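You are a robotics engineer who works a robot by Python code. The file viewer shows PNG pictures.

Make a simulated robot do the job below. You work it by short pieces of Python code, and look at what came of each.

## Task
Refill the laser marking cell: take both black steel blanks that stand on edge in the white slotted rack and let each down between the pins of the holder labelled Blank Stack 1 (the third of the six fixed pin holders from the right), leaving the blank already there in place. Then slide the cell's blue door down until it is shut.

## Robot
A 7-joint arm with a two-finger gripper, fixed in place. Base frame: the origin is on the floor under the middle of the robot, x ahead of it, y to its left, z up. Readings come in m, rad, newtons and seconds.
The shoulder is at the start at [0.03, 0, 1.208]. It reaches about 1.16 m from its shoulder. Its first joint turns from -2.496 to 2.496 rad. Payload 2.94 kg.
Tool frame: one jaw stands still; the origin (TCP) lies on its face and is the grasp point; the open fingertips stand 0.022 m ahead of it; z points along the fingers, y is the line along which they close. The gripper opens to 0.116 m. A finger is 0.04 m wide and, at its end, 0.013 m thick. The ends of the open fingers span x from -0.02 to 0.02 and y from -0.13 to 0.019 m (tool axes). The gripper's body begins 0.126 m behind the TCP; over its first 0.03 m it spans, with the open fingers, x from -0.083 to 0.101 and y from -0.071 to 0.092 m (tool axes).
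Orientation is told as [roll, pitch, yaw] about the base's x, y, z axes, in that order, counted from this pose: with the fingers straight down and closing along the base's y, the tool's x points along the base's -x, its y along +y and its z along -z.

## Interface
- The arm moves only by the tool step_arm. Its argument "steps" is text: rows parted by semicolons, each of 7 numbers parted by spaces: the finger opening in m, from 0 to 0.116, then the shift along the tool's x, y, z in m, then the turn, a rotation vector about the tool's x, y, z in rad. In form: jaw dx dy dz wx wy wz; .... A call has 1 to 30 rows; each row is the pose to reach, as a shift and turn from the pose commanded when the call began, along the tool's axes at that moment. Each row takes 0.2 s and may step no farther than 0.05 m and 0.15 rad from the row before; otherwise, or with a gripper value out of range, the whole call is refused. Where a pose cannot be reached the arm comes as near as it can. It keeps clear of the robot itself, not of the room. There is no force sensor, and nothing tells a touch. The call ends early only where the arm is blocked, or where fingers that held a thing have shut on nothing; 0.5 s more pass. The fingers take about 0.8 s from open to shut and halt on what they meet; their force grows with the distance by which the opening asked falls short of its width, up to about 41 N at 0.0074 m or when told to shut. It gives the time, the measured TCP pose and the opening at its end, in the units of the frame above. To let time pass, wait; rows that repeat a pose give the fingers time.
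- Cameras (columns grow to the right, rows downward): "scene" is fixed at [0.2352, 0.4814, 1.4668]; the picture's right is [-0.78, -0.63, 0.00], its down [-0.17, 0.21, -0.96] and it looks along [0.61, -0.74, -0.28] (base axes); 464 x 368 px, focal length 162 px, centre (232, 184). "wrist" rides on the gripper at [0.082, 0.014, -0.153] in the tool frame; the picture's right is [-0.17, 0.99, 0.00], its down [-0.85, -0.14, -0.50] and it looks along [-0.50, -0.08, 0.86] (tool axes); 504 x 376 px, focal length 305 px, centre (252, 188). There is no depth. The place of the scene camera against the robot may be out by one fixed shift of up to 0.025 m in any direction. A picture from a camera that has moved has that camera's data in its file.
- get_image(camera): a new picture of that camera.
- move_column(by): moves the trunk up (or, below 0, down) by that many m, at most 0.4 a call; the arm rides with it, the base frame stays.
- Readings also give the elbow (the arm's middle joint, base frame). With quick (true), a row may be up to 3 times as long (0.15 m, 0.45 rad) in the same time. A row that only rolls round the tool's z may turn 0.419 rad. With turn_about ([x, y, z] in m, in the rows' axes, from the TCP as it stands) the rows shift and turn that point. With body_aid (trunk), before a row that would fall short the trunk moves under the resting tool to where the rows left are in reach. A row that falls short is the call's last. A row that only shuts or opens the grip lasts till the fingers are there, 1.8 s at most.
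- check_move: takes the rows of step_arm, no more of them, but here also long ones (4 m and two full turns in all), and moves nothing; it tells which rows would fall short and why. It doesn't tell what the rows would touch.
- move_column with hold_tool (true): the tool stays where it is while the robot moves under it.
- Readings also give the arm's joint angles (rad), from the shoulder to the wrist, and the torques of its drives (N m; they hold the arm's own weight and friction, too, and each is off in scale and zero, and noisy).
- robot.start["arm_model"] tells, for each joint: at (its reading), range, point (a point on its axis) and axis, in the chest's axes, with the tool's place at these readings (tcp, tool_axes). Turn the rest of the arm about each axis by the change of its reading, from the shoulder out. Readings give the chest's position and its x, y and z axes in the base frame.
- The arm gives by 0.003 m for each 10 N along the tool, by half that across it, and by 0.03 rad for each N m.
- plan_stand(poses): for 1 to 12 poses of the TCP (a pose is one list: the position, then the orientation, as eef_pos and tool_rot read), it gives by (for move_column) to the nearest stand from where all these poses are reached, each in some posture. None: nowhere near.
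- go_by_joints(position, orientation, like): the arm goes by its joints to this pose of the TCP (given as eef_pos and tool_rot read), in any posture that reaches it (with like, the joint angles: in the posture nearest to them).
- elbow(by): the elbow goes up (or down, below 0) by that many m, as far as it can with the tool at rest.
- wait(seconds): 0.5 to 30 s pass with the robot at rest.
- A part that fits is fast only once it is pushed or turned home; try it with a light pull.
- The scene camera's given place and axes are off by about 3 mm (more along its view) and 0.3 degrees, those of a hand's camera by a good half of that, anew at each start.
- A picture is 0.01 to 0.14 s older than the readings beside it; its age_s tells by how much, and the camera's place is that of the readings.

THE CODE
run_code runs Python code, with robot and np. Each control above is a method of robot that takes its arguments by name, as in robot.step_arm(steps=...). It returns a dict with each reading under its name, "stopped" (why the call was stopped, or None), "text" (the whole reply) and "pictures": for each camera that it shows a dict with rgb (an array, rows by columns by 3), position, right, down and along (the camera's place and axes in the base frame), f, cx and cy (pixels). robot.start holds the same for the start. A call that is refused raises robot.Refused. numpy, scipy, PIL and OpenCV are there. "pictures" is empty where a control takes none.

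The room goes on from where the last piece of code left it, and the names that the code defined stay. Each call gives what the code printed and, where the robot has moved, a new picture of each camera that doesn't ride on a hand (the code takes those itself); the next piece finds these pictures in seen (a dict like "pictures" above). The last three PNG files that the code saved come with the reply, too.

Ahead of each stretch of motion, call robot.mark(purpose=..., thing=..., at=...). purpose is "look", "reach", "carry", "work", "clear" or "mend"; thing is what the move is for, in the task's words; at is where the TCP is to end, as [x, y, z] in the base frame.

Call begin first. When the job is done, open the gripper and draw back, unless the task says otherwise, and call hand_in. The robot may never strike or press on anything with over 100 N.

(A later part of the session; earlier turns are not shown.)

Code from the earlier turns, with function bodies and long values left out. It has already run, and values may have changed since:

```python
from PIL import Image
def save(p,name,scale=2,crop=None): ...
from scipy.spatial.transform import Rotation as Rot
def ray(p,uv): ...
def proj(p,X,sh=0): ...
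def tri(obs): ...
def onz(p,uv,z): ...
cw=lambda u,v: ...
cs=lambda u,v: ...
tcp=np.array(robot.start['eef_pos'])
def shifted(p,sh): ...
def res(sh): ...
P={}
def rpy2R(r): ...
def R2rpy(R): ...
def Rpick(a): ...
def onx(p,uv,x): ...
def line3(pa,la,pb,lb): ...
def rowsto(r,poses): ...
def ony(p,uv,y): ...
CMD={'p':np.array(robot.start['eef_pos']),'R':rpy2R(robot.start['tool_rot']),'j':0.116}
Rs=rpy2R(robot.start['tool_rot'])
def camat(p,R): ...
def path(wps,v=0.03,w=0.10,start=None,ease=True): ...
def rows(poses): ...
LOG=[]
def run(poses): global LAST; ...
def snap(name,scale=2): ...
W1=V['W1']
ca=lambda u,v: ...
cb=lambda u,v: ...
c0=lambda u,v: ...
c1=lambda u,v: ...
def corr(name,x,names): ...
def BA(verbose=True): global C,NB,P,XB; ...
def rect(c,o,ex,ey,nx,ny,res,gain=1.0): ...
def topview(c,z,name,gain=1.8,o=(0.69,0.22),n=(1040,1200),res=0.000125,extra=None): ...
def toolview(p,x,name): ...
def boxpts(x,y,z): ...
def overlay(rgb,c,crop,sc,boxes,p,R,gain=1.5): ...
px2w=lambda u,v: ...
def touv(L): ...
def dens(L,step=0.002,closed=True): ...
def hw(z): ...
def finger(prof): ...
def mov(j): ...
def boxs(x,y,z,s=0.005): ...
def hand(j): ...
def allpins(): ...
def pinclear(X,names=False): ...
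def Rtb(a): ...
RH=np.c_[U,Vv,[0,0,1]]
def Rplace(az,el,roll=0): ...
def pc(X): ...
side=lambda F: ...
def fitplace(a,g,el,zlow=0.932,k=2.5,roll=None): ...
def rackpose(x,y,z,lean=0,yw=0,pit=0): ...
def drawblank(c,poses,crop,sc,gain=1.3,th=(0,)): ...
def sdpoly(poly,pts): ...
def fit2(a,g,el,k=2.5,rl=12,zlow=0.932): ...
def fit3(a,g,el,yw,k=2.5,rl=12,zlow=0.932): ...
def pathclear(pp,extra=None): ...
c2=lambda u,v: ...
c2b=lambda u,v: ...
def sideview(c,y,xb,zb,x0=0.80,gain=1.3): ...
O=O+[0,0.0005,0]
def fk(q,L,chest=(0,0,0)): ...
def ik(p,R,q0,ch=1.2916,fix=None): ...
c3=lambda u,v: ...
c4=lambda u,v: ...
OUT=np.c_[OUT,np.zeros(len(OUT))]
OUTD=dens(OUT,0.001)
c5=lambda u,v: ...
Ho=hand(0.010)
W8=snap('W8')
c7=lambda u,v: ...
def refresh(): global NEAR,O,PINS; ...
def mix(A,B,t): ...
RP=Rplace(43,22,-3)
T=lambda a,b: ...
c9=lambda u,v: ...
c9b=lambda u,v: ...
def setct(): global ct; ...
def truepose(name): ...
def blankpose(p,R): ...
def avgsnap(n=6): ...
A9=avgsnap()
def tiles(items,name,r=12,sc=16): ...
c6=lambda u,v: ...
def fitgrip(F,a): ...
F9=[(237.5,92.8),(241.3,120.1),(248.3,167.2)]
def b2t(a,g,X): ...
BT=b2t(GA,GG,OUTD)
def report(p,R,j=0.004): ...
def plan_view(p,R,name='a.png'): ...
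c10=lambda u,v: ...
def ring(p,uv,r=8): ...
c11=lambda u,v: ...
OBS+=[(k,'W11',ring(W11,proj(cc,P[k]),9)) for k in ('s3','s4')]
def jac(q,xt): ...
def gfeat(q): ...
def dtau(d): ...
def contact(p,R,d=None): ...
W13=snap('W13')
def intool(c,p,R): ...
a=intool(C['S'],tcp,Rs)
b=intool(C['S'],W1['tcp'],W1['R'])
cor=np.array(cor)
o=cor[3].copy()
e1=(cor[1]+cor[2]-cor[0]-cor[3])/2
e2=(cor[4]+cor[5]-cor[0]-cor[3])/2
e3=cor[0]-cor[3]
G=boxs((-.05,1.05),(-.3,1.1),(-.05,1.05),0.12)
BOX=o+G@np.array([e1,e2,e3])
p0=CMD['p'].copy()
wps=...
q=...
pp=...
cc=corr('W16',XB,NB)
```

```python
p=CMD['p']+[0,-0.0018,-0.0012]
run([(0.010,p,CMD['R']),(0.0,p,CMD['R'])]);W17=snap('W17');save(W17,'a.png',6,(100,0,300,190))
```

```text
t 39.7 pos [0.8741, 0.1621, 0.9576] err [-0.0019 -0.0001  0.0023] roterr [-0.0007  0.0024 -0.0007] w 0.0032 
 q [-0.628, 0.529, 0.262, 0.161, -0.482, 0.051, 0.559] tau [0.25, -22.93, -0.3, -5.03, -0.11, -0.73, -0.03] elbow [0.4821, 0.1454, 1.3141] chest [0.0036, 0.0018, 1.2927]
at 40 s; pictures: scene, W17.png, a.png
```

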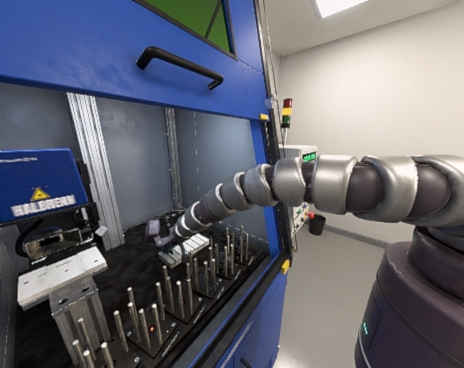

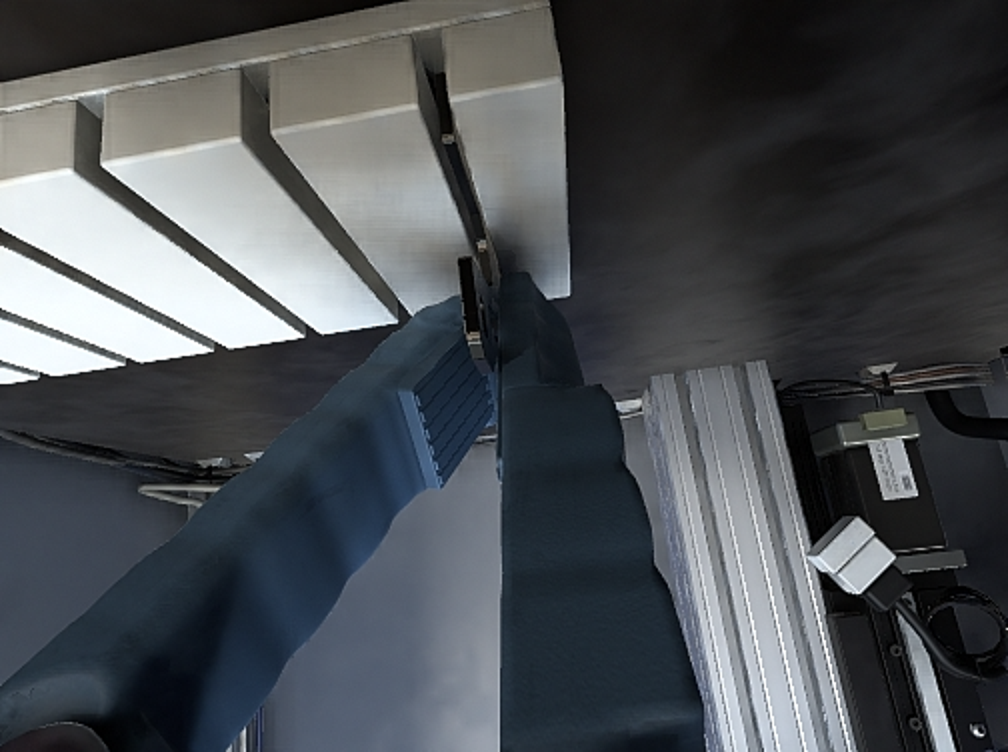

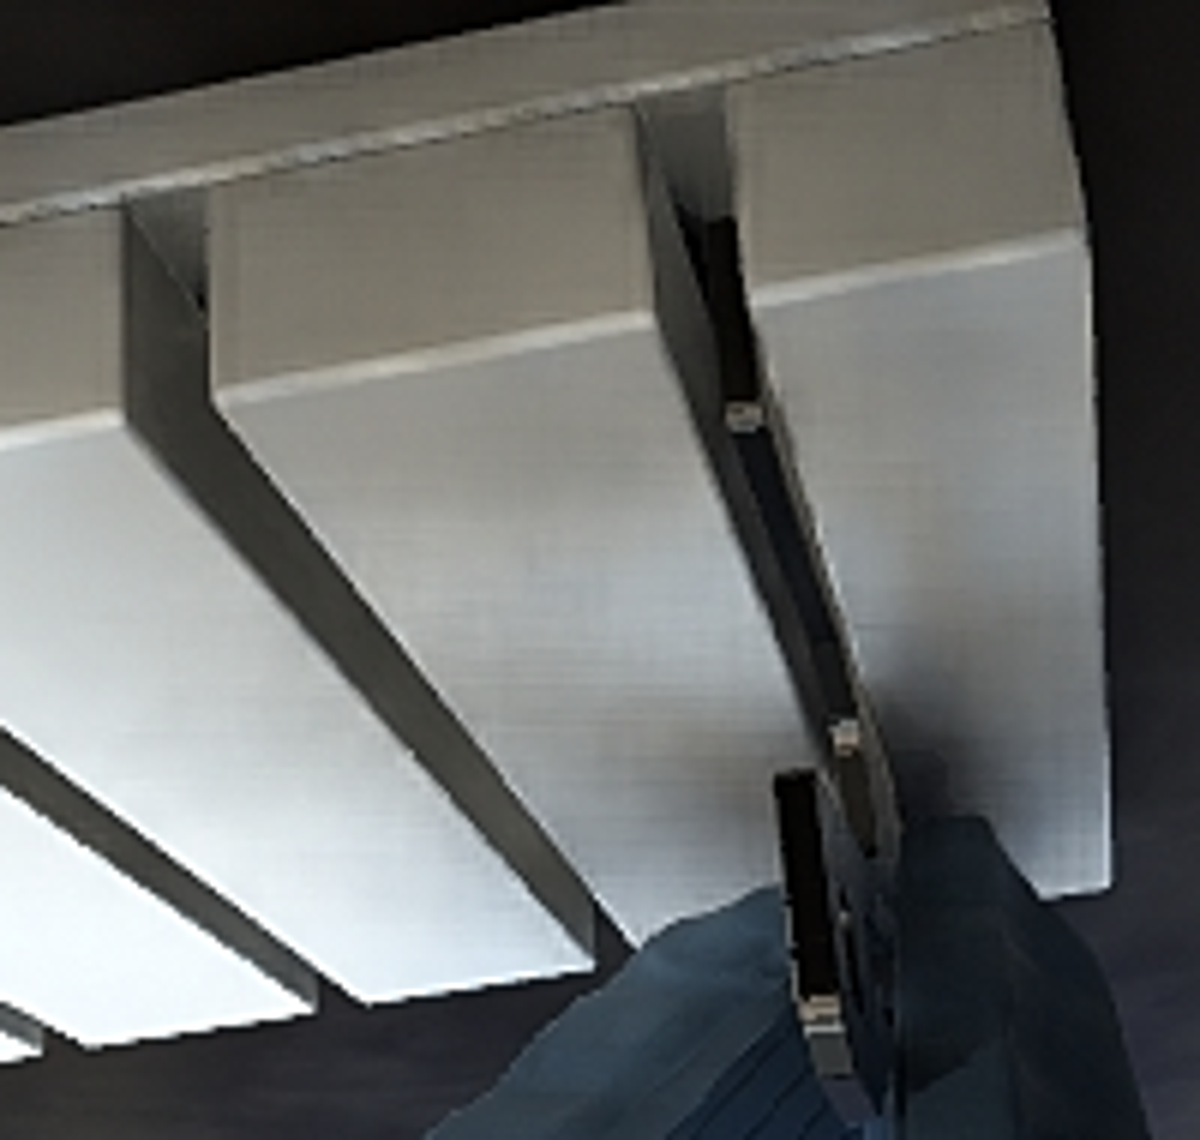

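```python
OBS+=[(k,'W17',c6(*uv)) for k,uv in {'rk_fl':(1091,229),'rk_f1':(703,304),'rk_f2':(168,402),'rk_bl':(1112,888),'rk_b4':(66,1054)}.items()]
BA(False);setct();refresh();p17,R17=truepose('W17');print(p17,Rot.from_matrix(R17@CMD['R'].T).as_rotvec())
print('blank',onz(C['W17'],c6(743,415),P['b1B'][2]),onz(C['W17'],c6(795,771),P['b1'][2]),P['b1B'],P['b1'],P['rk_f1'],P['rk_f2'])
robot.mark(purpose='carry',thing='second black steel blank, to the free slot for a flatter grip',at=[0.914,0.1255,0.957])
R=Rpick(45)
pp=path([(0,(0.881,0.1615,0.979),R),(0,(0.892,0.151,0.988),R),(0,(0.908,0.130,0.988),R),(0,(0.914,0.1252,0.980),R)],v=0.014)
print(pathclear(pp),robot.check_move(steps=rows(pp+[(0,np.array((0.914,0.1252,0.956)),R),(0.01,np.array((0.8655,0.1262,0.956)),Rpick(34.5))]))['text'])
run(pp);W18=snap('W18');save(W18,'a.png',6,(130,0,330,170))
```

```text
rms 0.4349580285998823 mount [ 0.0009 -0.0011 -0.0016 -0.0018 -0.0026  0.0012] scene [-0.0129 -0.012  -0.002  -0.0017  0.0047  0.0036]
[0.8739 0.1629 0.9576] [-0.0003  0.0024  0.0003]
blank [0.8168 0.1596 0.9245] [0.8195 0.1601 0.9507] [0.8178 0.1598 0.9245] [0.8202 0.1598 0.9507] [0.8047 0.1595 0.925 ] [0.8046 0.1238 0.925 ]
['17/3b', '18/3b', '23/3b', '32/3b', '41/3b', '50/3b', '56/3b', '59/3b'] every row is in reach
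t 41.8 pos [0.9121, 0.1256, 0.982] err [-0.0019  0.0004  0.002 ] roterr [-0.0007  0.0024 -0.0007] w 0.0032 
 q [-0.339, 0.527, 0.103, 0.138, -0.396, 0.08, 0.482] tau [0.17, -27.77, -0.27, -7.93, -0.13, -1.67, 0.0] elbow [0.5102, 0.1054, 1.3221] chest [0.0038, 0.0015, 1.2927]
at 42 s; pictures: scene, W18.png, a.png
```

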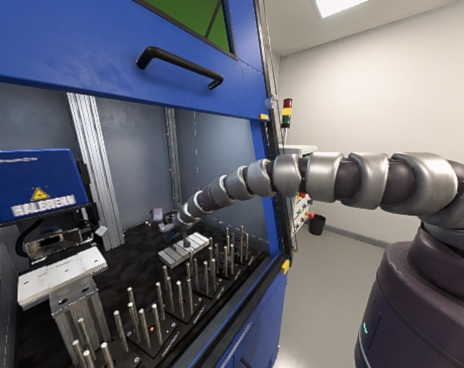

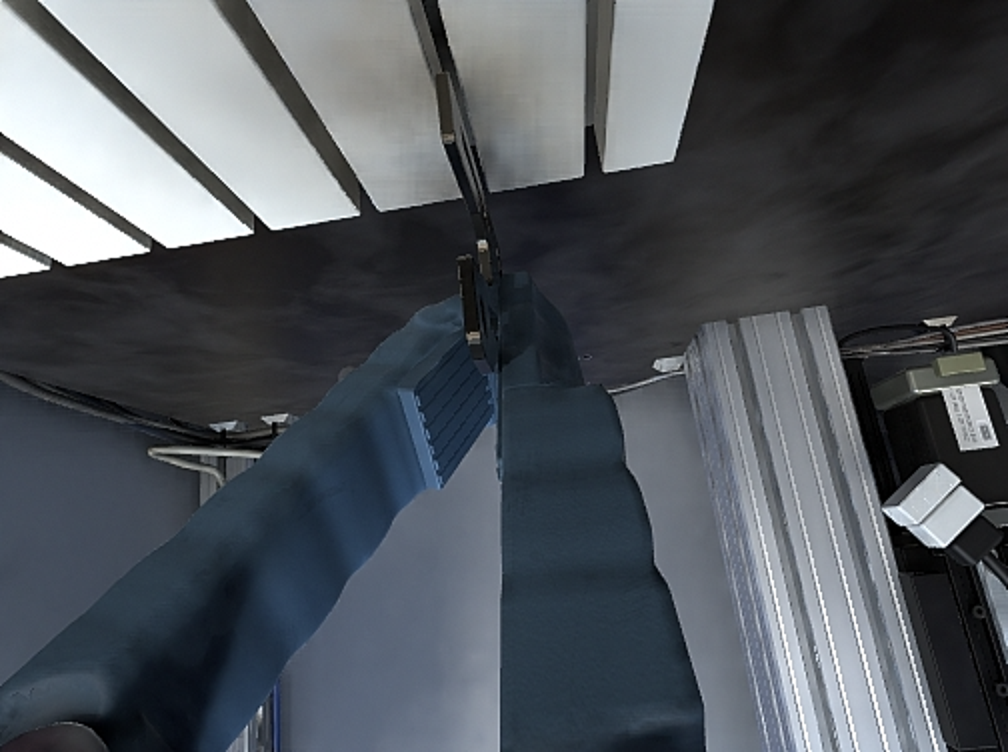

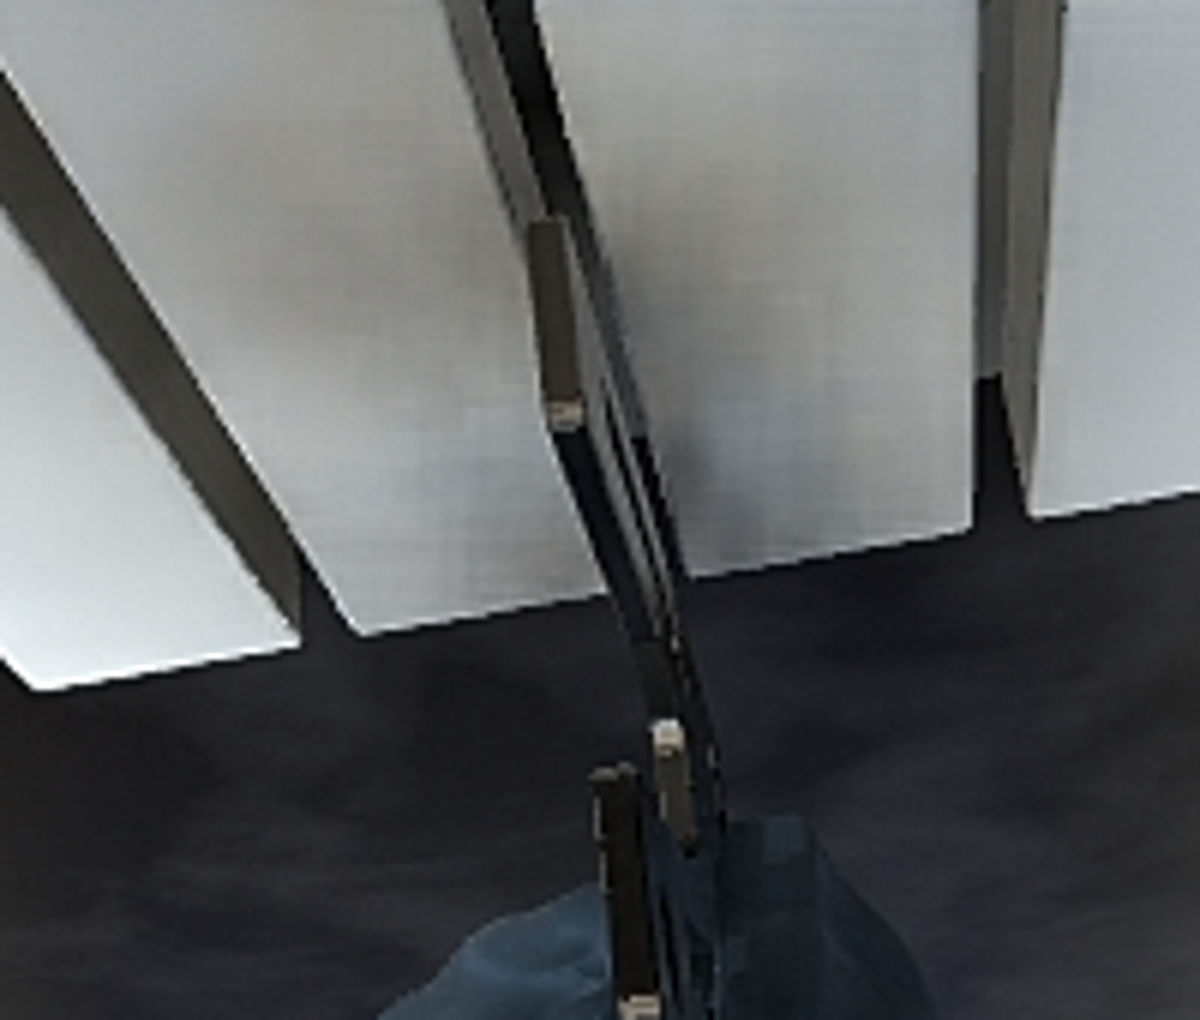

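```python
c18=lambda u,v:np.array([130+u/6,v/6]);cc=corr('W18',XB,NB)
sl=(onz(cc,c18(515,220),0.925)+onz(cc,c18(597,220),0.925))/2;bl=onz(cc,c18(547,219),0.908+0.0244);dy=sl[1]-bl[1];print(sl,bl,dy)
assert abs(dy)<0.002
pd=np.array((0.914,0.1252+dy,0.9558))
run(path([(0,pd,Rpick(45))],v=0.012));W19=snap('W19')
print(dtau(LAST)-dtau(LOG[-2]))
if LAST['eef_pos'][2]<0.9595:
    robot.mark(purpose='reach',thing='second black steel blank, by the tip of its upper leg',at=[0.865,0.126,0.957])
    first=[(0.012,pd+[0,0.0005,0.0008],Rpick(45))];st=dict(j=0.012,p=first[0][1],R=first[0][2])
    pp=first+path([(0.013,(0.902,0.1285,0.957),Rpick(42.5)),(0.013,(0.882,0.1285,0.9565),Rpick(38)),(0.011,(0.866,0.1258,0.9558),Rpick(34.3))],v=0.009,w=0.04,start=st)
    print(pathclear(pp));t=robot.check_move(steps=rows(pp))['text'];print(t)
    if 'every row' in t:
        run(pp);W20=snap('W20');save(W20,'a.png',6,(185,20,400,210))
```

```text
[0.8621 0.1236 0.925 ] [0.8536 0.124  0.9324] -0.00043499136910331304
t 43.1 pos [0.9134, 0.125, 0.958] err [-0.0006  0.0002  0.0022] roterr [-0.0007  0.0024 -0.0007] w 0.0032 
 q [-0.323, 0.55, 0.093, 0.122, -0.386, 0.08, 0.485] tau [0.23, -27.9, 0.59, -7.69, -0.17, -1.39, 0.01] elbow [0.5087, 0.1061, 1.3018] chest [0.0039, 0.0015, 1.2927]
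[ 0.06   -0.1683  0.6934  0.1391 -0.0376  0.2617  0.0123]
['59/3b', '56/3b', '49/3b', '41/3b', '32/3b', '25/3b', '18/3b', '14/3b', '13/3r']
every row is in reach
t 45.5 pos [0.8653, 0.127, 0.9576] err [-0.0007  0.0012  0.0018] roterr [ 0.     -0.0019  0.001 ] w 0.0122 
 q [-0.918, 0.56, 0.478, 0.173, -0.464, -0.061, 0.513] tau [-0.02, -18.29, 1.64, -4.9, 0.17, -1.25, 0.03] elbow [0.4411, 0.1446, 1.2817] chest [0.0033, 0.0018, 1.2927]
at 46 s; pictures: scene, W19.png, W20.png, a.png
```

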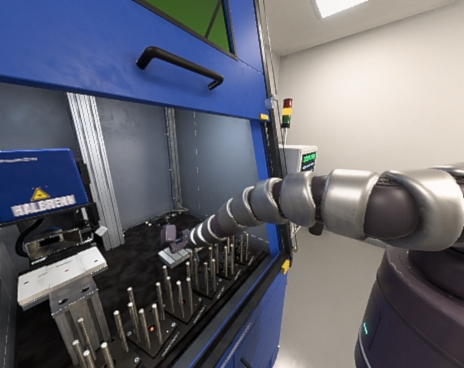

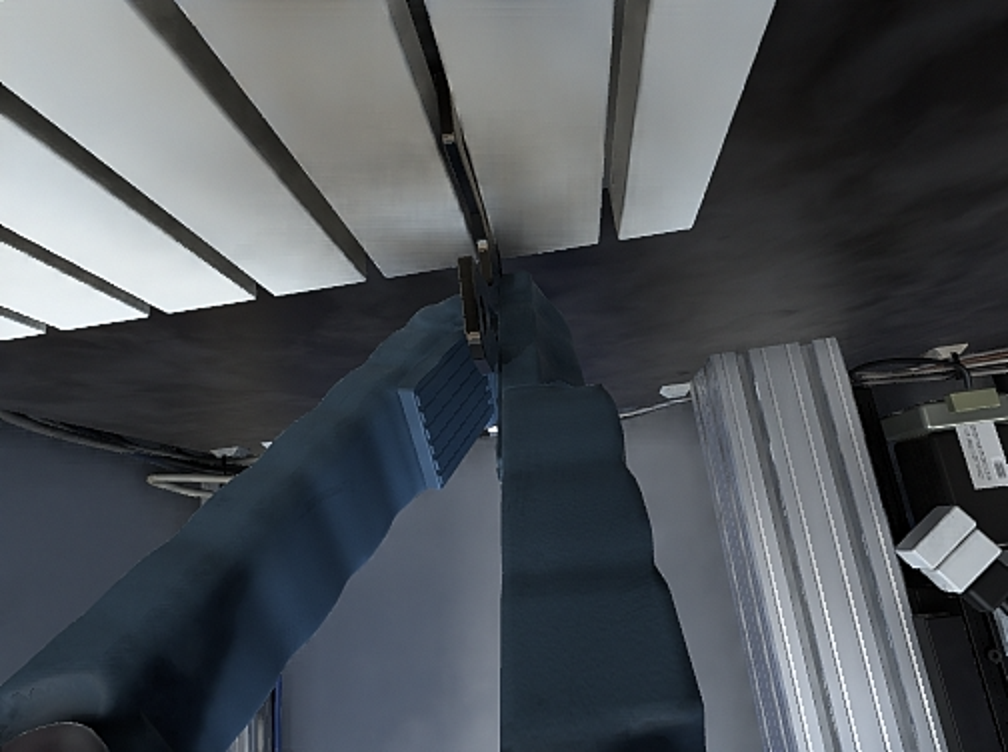

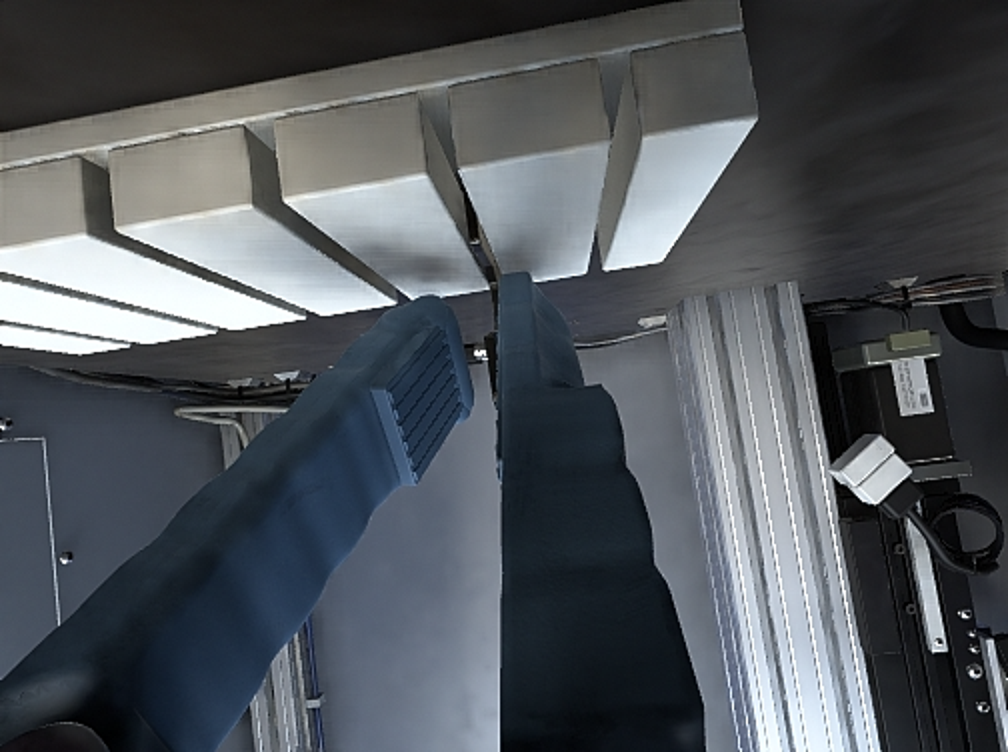

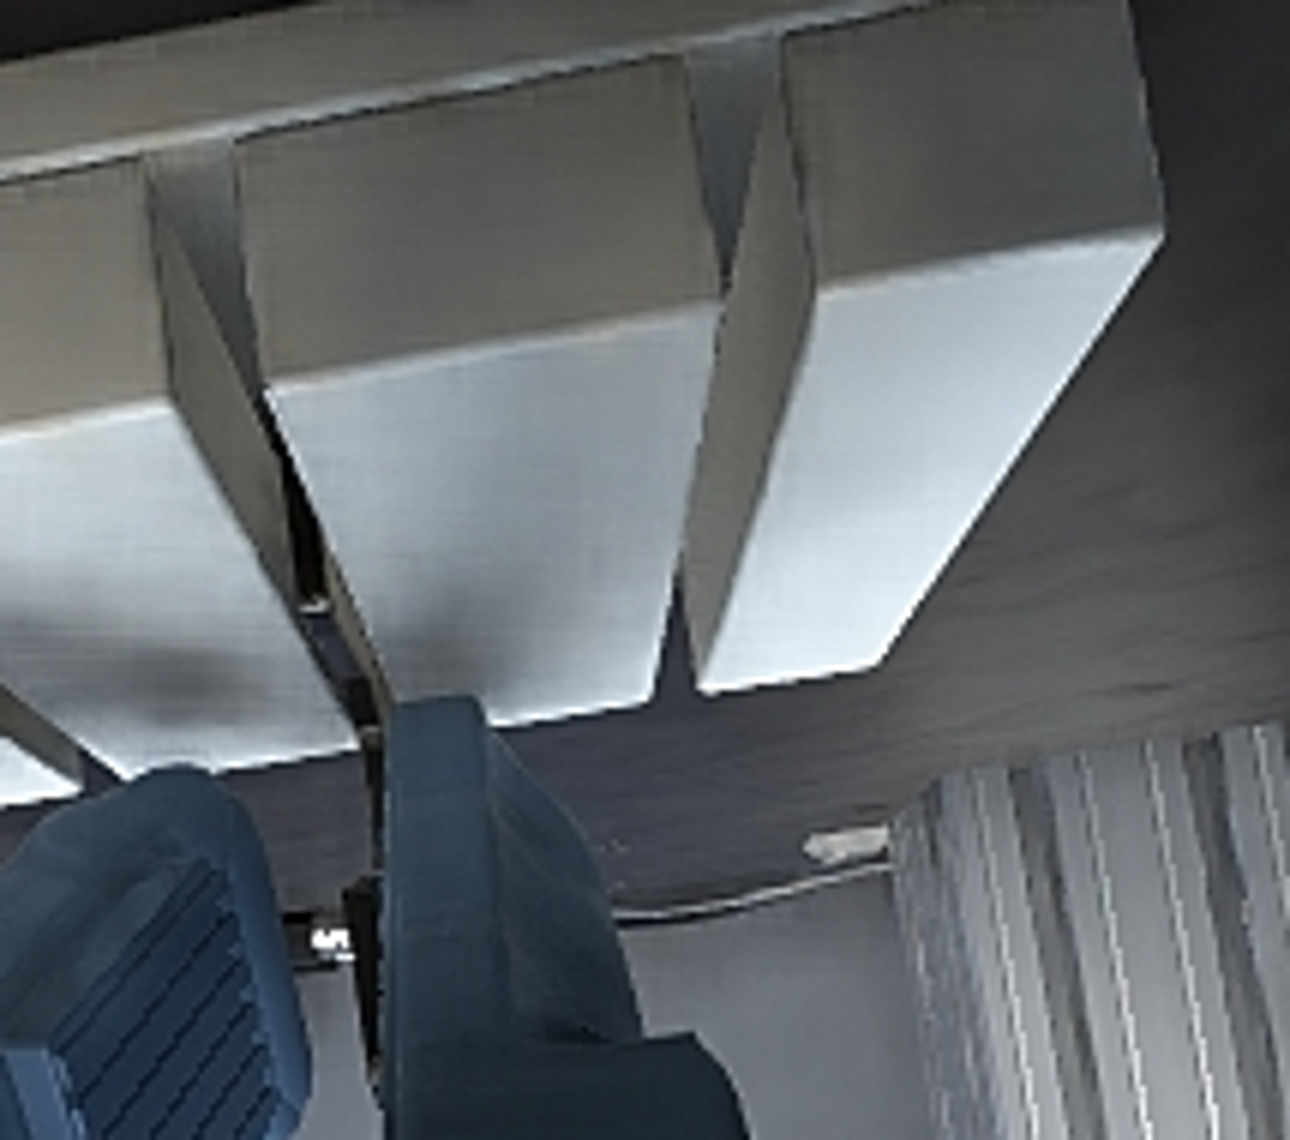

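```python
run([(0.0,CMD['p'],CMD['R'])]);W21=snap('W21')
RT=Rplace(42.0,24,-6.7)
wps=[(0,(0.863,0.1258,0.995),Rpick(35.5)),(0,(0.83,0.126,1.06),Rpick(44)),(0,(0.76,0.126,1.125),mix(Rpick(50),RT,0.15)),(0,(0.66,0.127,1.152),mix(Rpick(50),RT,0.65)),(0,(0.588,0.1276,1.13),RT),(0,(0.583,0.1276,1.10),RT)]
pp=path(wps,v=0.03,w=0.11);print(len(pp),pathclear(pp,BT));print(robot.check_move(steps=rows(pp[:30]))['text'])
q=np.array(LAST['joint angles'])
for j,p,R in pp:
    q,e=ik(p,R,q);print(p,q.round(2),round(e,2))
tiles([(W8['rgb'],(241.3,120.1),2),(W8['rgb'],(248.3,167.2),2),(W8['rgb'],(380,57),1),(W21['rgb'],(241.3,120.1),2),(W21['rgb'],(248.3,167.2),2),(W21['rgb'],(380,57),1)],'a.png')
```

```text
t 46.3 pos [0.8648, 0.1268, 0.9575] err [-0.0012  0.001   0.0017] roterr [-0.0023  0.0001 -0.0003] w 0.0032 
 q [-0.922, 0.56, 0.48, 0.173, -0.464, -0.061, 0.511] tau [0.39, -18.06, 1.04, -6.46, 0.2, -1.09, 0.03] elbow [0.4411, 0.1446, 1.2817] chest [0.0033, 0.0018, 1.2927]
20 ['14/3b', '13/3b', '12/3b', '14/3b', '38/3b', '66/3r', '91/3r', '90/3b', '75/3b', '62/3b', '54/3b', '52/3b', '50/3b', '48/3b', '45/3b', '40/3b', '35/3b', '28/3b', '11/3b', '5/3b']
every row is in reach
[0.8657 0.1258 0.966 ] [-0.92  0.55  0.48  0.18 -0.48 -0.06  0.5 ] 0.0
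[0.8639 0.1258 0.9873] [-0.93  0.53  0.51  0.18 -0.51 -0.05  0.47] 0.0
[0.8576 0.1258 1.0143] [-0.95  0.49  0.53  0.19 -0.56 -0.02  0.41] 0.0
[0.8437 0.1259 1.0402] [-0.97  0.44  0.56  0.2  -0.62  0.02  0.36] 0.0
[0.8274 0.126  1.0636] [-1.03  0.4   0.61  0.19 -0.68  0.06  0.31] 0.0
[0.8079 0.126  1.0868] [-1.01  0.35  0.63  0.22 -1.02  0.09  0.54] 0.0
[0.7855 0.126  1.1082] [-0.93  0.29  0.63  0.26 -1.33  0.11  0.78] 0.0
[0.7638 0.126  1.1232] [-0.84  0.25  0.63  0.3  -1.53  0.12  0.96] 0.0
[0.7451 0.126  1.1312] [-0.74  0.22  0.63  0.35 -1.71  0.11  1.15] 0.0
[0.7274 0.1262 1.138 ] [-0.64  0.2   0.63  0.38 -1.85  0.11  1.31] 0.0
[0.7104 0.1264 1.1438] [-0.53  0.19  0.63  0.42 -1.99  0.09  1.48] 0.0
[0.6937 0.1266 1.1482] [-0.42  0.19  0.63  0.45 -2.19  0.07  1.72] 0.0
[0.6769 0.1268 1.151 ] [-0.31  0.19  0.63  0.48 -2.56  0.05  2.11] 0.0
[0.6597 0.127  1.152 ] [-0.23  0.19  0.63  0.5  -2.86  0.04  2.45] 0.37
[0.6399 0.1272 1.1505] [-0.16  0.19  0.63  0.52 -2.86  0.02  2.5 ] 1.34
[0.6186 0.1274 1.1463] [ 0.14  0.24  0.21  0.59 -1.04 -0.25  1.16] 0.0
[0.6    0.1275 1.1396] [ 0.2   0.26  0.21  0.6  -1.09 -0.3   1.17] 0.0
[0.5882 0.1276 1.1303] [ 0.24  0.28  0.2   0.61 -1.1  -0.32  1.15] 0.0
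[0.5841 0.1276 1.1119] [ 0.24  0.29  0.19  0.61 -1.09 -0.34  1.12] 0.0
[0.583  0.1276 1.1   ] [ 0.24  0.31  0.19  0.61 -1.09 -0.35  1.11] 0.0
at 46 s; pictures: scene, W21.png, a.png
```

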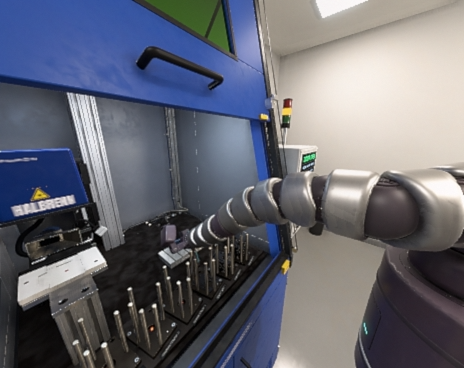

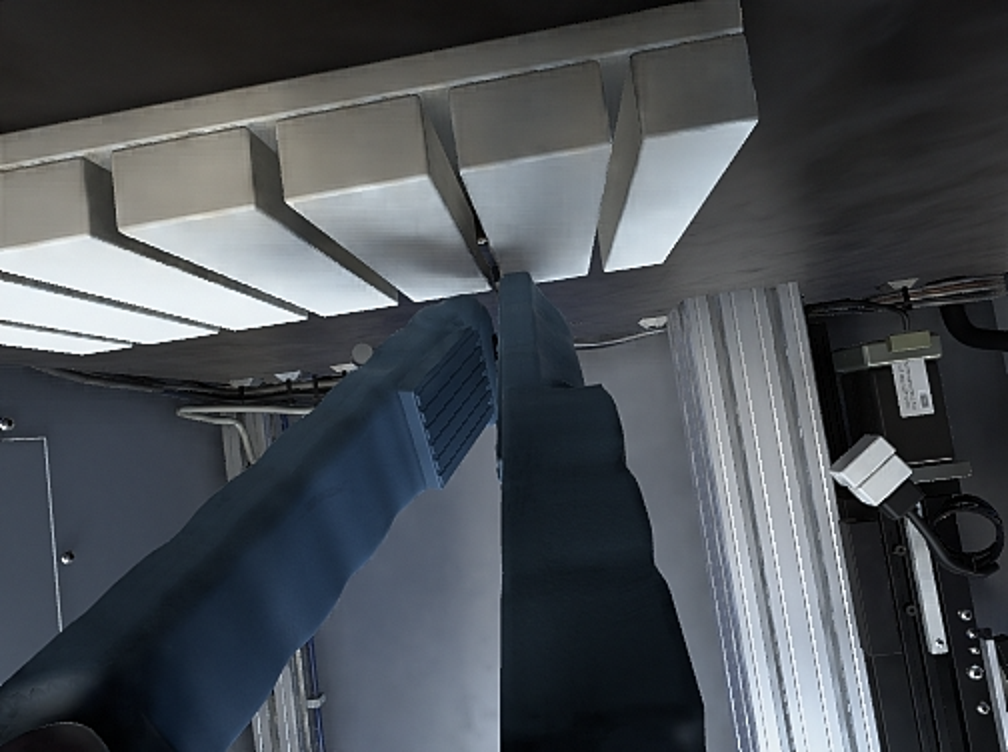

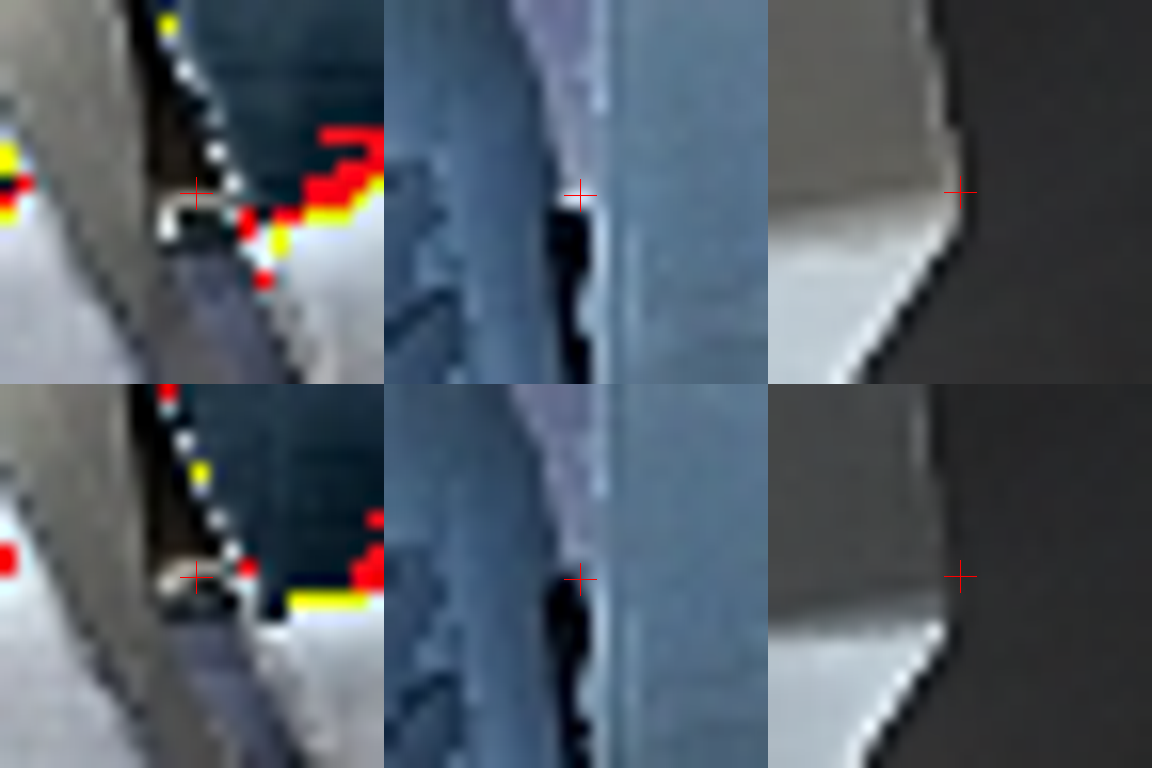

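```python
wps=[(0,(0.864,0.1258,0.995),Rpick(34)),(0,(0.845,0.126,1.065),Rpick(32)),(0,(0.78,0.126,1.135),mix(Rpick(30),RT,0.2)),(0,(0.67,0.127,1.15),mix(Rpick(30),RT,0.72)),(0,(0.588,0.1276,1.13),RT),(0,(0.583,0.1276,1.10),RT)]
pp=path(wps,v=0.03,w=0.11);print(len(pp),pathclear(pp,BT));t=robot.check_move(steps=rows(pp[:30]))['text'];print(t)
q=np.array(LAST['joint angles']);Q=[q]
for j,p,R in pp:
    q,e=ik(p,R,q);Q.append(q);print(p,q.round(2),round(e,2))
```

```text
20 ['14/3b', '13/3b', '12/3b', '12/3b', '13/3b', '30/3r', '55/3r', '72/3r', '83/3r', '84/2b', '74/3b', '63/3b', '56/3b', '54/3b', '52/3b', '46/3b', '36/3b', '28/3b', '12/3b', '5/3b']
every row is in reach
[0.8658 0.1258 0.9658] [-0.92  0.55  0.48  0.17 -0.47 -0.06  0.5 ] 0.0
[0.8646 0.1258 0.987 ] [-0.95  0.53  0.51  0.18 -0.5  -0.05  0.47] 0.0
[0.8611 0.1258 1.0152] [-1.01  0.51  0.56  0.18 -0.54 -0.05  0.43] 0.0
[0.8534 0.1259 1.0432] [-1.09  0.48  0.63  0.19 -0.51 -0.04  0.31] 0.0
[0.8433 0.126  1.0686] [-1.02  0.41  0.63  0.23 -0.01 -0.08 -0.38] 0.0
[0.827  0.126  1.0945] [-0.92  0.34  0.63  0.29  0.11 -0.11 -0.64] 0.0
[0.8056 0.126  1.1185] [-0.8   0.29  0.63  0.35  0.12 -0.14 -0.73] 0.0
[0.7843 0.126  1.1335] [-0.69  0.26  0.63  0.39  0.08 -0.15 -0.72] 0.0
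[0.7663 0.126  1.1384] [-0.61  0.24  0.63  0.42  0.03 -0.16 -0.66] 0.0
[0.7495 0.1261 1.1421] [-0.52  0.23  0.63  0.45 -0.03 -0.15 -0.57] 0.0
[0.7333 0.1263 1.1451] [-0.45  0.23  0.63  0.47 -0.1  -0.14 -0.47] 0.0
[0.717  0.1265 1.1474] [-0.37  0.22  0.63  0.49 -0.21 -0.13 -0.33] 0.0
[0.7    0.1267 1.149 ] [-0.29  0.22  0.63  0.5  -0.35 -0.12 -0.15] 0.0
[0.6818 0.1269 1.1499] [-0.21  0.22  0.63  0.52 -0.54 -0.11  0.05] 0.0
[0.6607 0.1271 1.1497] [-0.11  0.23  0.63  0.54 -0.74 -0.11  0.27] 0.0
[0.6324 0.1273 1.1464] [ 0.    0.24  0.63  0.57 -1.   -0.11  0.52] 0.0
[0.6047 0.1275 1.1398] [ 0.11  0.27  0.63  0.6  -1.22 -0.12  0.71] 0.0
[0.5882 0.1276 1.1303] [ 0.17  0.29  0.63  0.61 -1.31 -0.13  0.75] 0.0
[0.5837 0.1276 1.1119] [ 0.17  0.31  0.62  0.61 -1.34 -0.15  0.75] 0.0
[0.583  0.1276 1.1   ] [ 0.16  0.32  0.62  0.6  -1.37 -0.16  0.77] 0.0
at 46 s; pictures: scene
```

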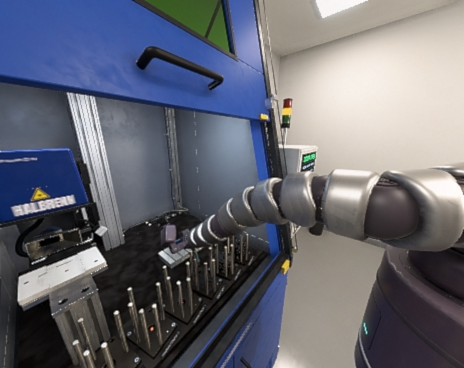

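```python
wps[1]=(0,(0.847,0.123,1.068),Rpick(32));wps[2]=(0,(0.78,0.124,1.135),mix(Rpick(30),RT,0.2));wps[-1]=(0,(0.583,0.1276,1.102),RT)
pp=path(wps,v=0.027,w=0.11);print(len(pp),pathclear(pp,BT));t=robot.check_move(steps=rows(pp[:30]))['text'];print(t)
assert 'every row' in t
robot.mark(purpose='carry',thing='second black steel blank to Blank Stack 1',at=[0.583,0.128,0.970])
run(pp);W22=snap('W22');save(W22,'a.png',10,(165,30,295,160))
A22=avgsnap();tiles([(A9,uv,2.5) for uv in F9]+[(A22,uv,2.5) for uv in F9],'b.png')
```

```text
21 ['14/3b', '13/3b', '13/3b', '13/3b', '15/3b', '24/3b', '38/3r', '59/3r', '73/3r', '83/3r', '84/2b', '74/3b', '63/3b', '55/3b', '54/3b', '52/3b', '46/3b', '36/3b', '28/3b', '12/3b', '5/3b']
every row is in reach
t 51.9 pos [0.5838, 0.1278, 1.1017] err [ 0.0008  0.0002 -0.0003] roterr [-0.0032 -0.0013  0.0029] w 0.0032 
 q [0.155, 0.314, 0.637, 0.606, -1.344, -0.15, 0.723] tau [-0.57, -15.81, -0.32, 3.2, -0.73, -1.4, -0.06] elbow [0.2923, -0.2099, 1.3715] chest [0.0022, 0.0005, 1.2927]
at 52 s; pictures: scene, W22.png, a.png, b.png
```

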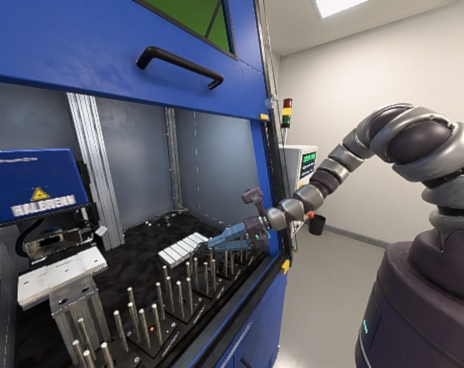

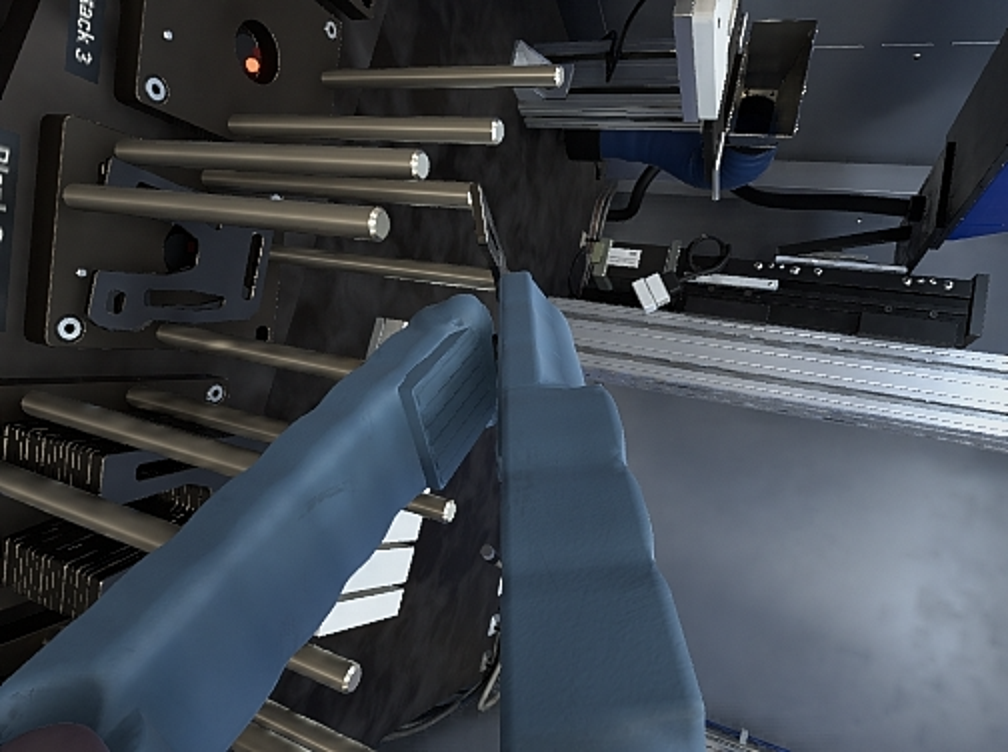

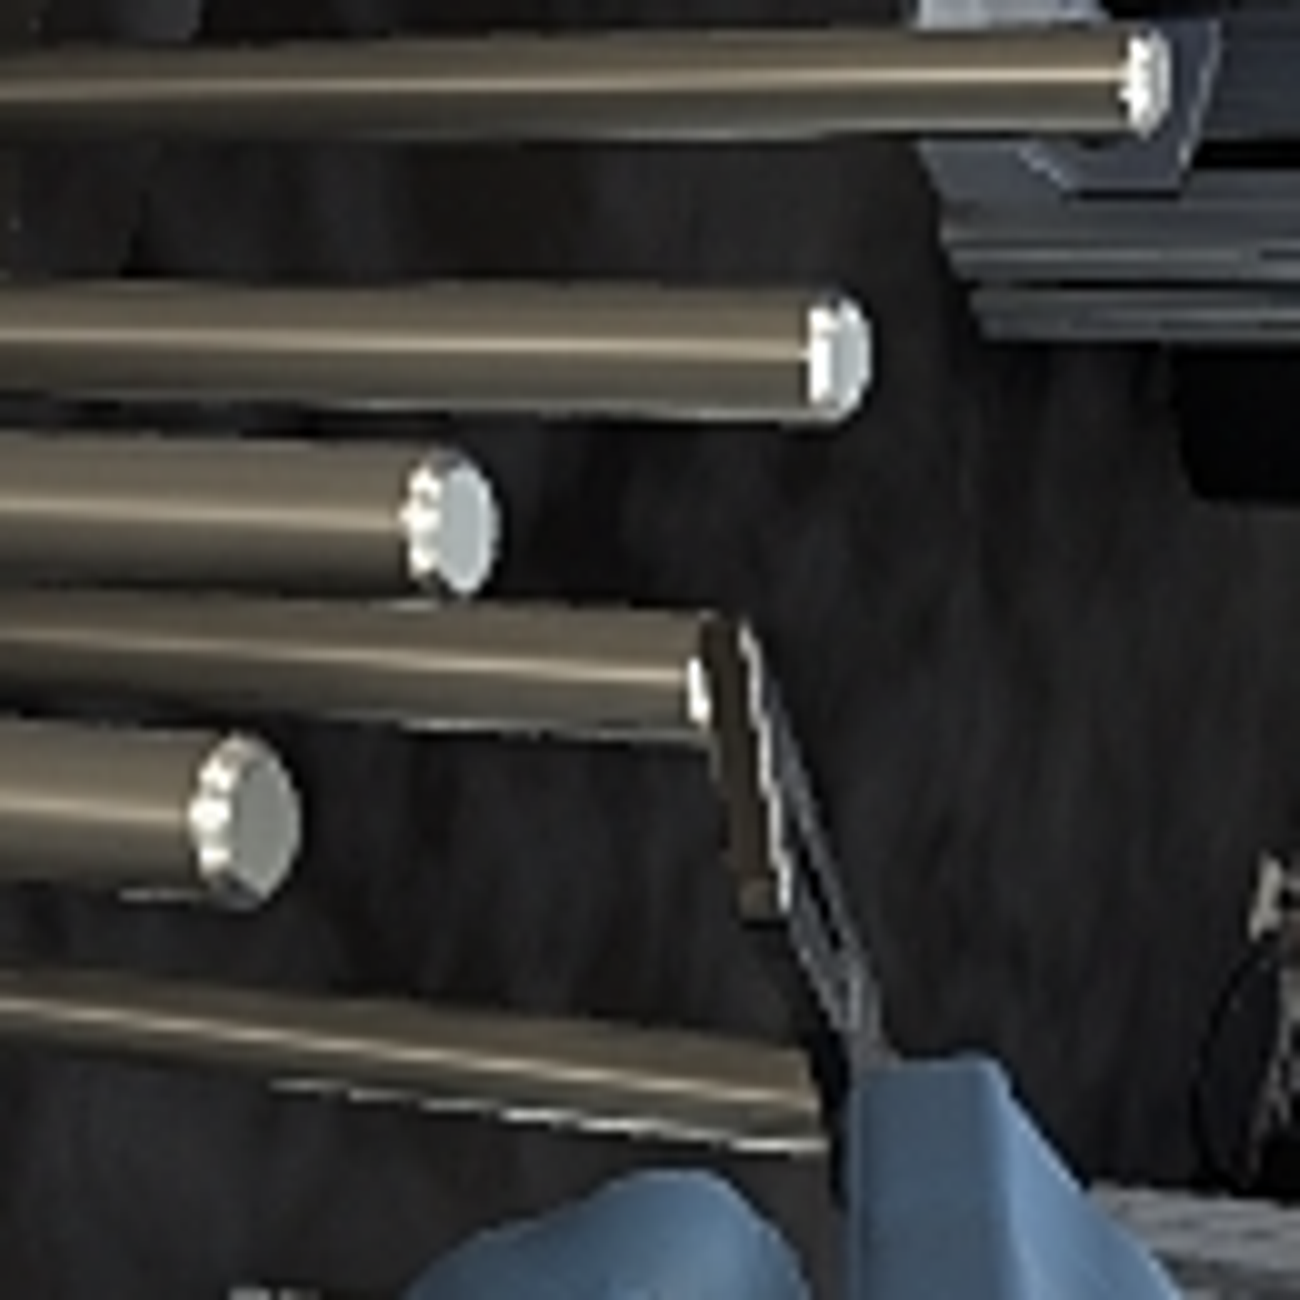

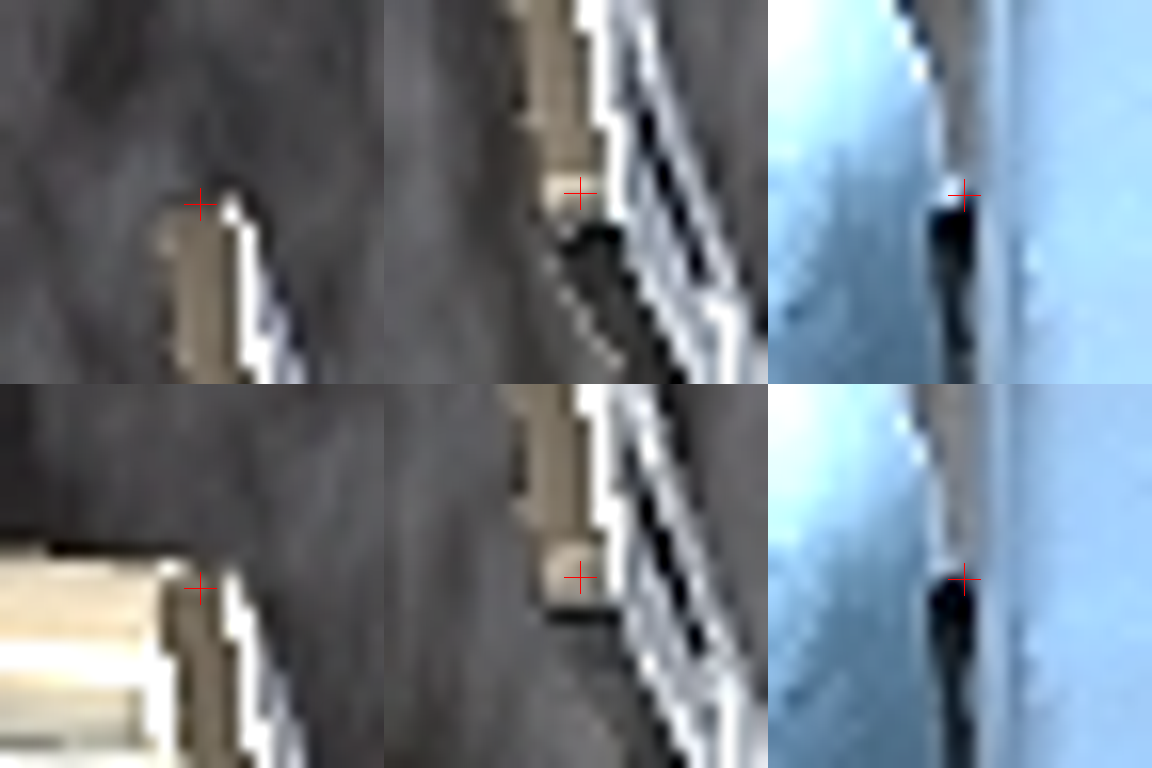

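```python
c22=lambda u,v:np.array([165+u/10,30+v/10]);cc=corr('W22',XB,NB)
OBS+=[(k,'W22',c22(*uv)) for k,uv in {'3f':(262,822),'3fl':(467,526),'4r':(848,358),'4b':(1156,82)}.items()]
OBS+=[(k,'W22',ring(W22,proj(cc,P[k]),9)) for k in ('s3','s4')]
BA(False);setct();refresh();GG=(-0.0776,-0.0502);GA=34.3;BT=b2t(GA,GG,OUTD)
p,R=truepose('W22');print(p,p-CMD['p'],Rot.from_matrix(R@CMD['R'].T).as_rotvec());report(p,R);print(truepose('W10')[0],truepose('W11')[0])
f=fit3(GA,GG,24,-5.5,k=2.2);print(f[0],f[2:4])
topview(C['W22'],P['s3'][2]+0.0045,'b.png',extra=[O+OUT@RH.T])
```

```text
rms 0.4352355361246397 mount [ 0.0008 -0.0011 -0.0017 -0.0018 -0.0025  0.0011] scene [-0.0129 -0.0122 -0.0019 -0.0017  0.0048  0.0037]
[0.5841 0.1276 1.1011] [ 0.0011 -0.     -0.0009] [-0.0033 -0.0011  0.003 ]
blank {'3f': 3.2, '3fl': 2.0, '3l': 7.8, '3r': 0.8, '3b': 3.6} hand {'3f': 11.5, '3r': 5.8, '2f': 9.7, '2fl': 1.1} low 1.0614 jaw low 1.0758
[0.5822 0.1283 1.0851] [0.5827 0.1289 1.044 ]
[0.5815 0.1277 0.9716] (np.float64(41.99137190525232), np.float64(-6.150964480173825))
at 52 s; pictures: b.png
```

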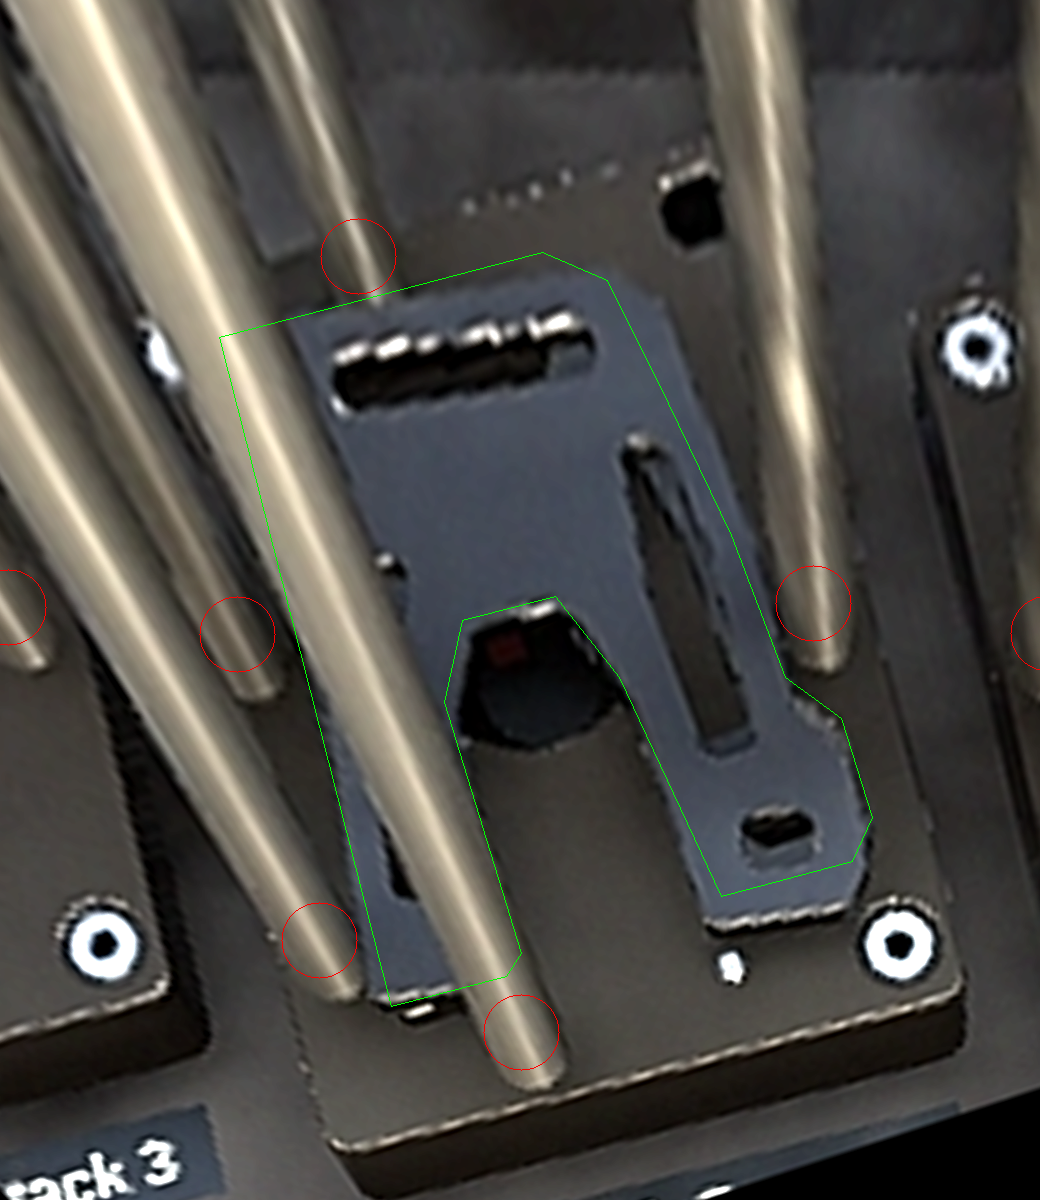

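```python
pp=path([(0,(0.5823,0.1277,1.083),Rplace(41.9,24,-6.4))],v=0.012)
run(pp);W23=snap('W23');save(W23,'a.png',10,(170,40,280,160));REF=LAST
report(W23['tcp'],W23['R'])
```

```text
t 53.0 pos [0.5812, 0.1293, 1.0845] err [-0.0011  0.0016  0.0015] roterr [-0.0018  0.0004 -0.0023] w 0.0032 
 q [0.173, 0.332, 0.489, 0.602, -1.281, -0.23, 0.836] tau [-0.31, -17.13, -0.1, 2.17, -0.97, -1.72, -0.06] elbow [0.3258, -0.1981, 1.3792] chest [0.0023, 0.0006, 1.2927]
blank {'3f': 2.3, '3fl': -0.2, '3l': 5.9, '3r': 2.9, '3b': 5.9} hand {'3f': 8.4, '3r': 9.0, '2fl': 5.0} low 1.0448 jaw low 1.0593
at 53 s; pictures: scene, W23.png, a.png
```

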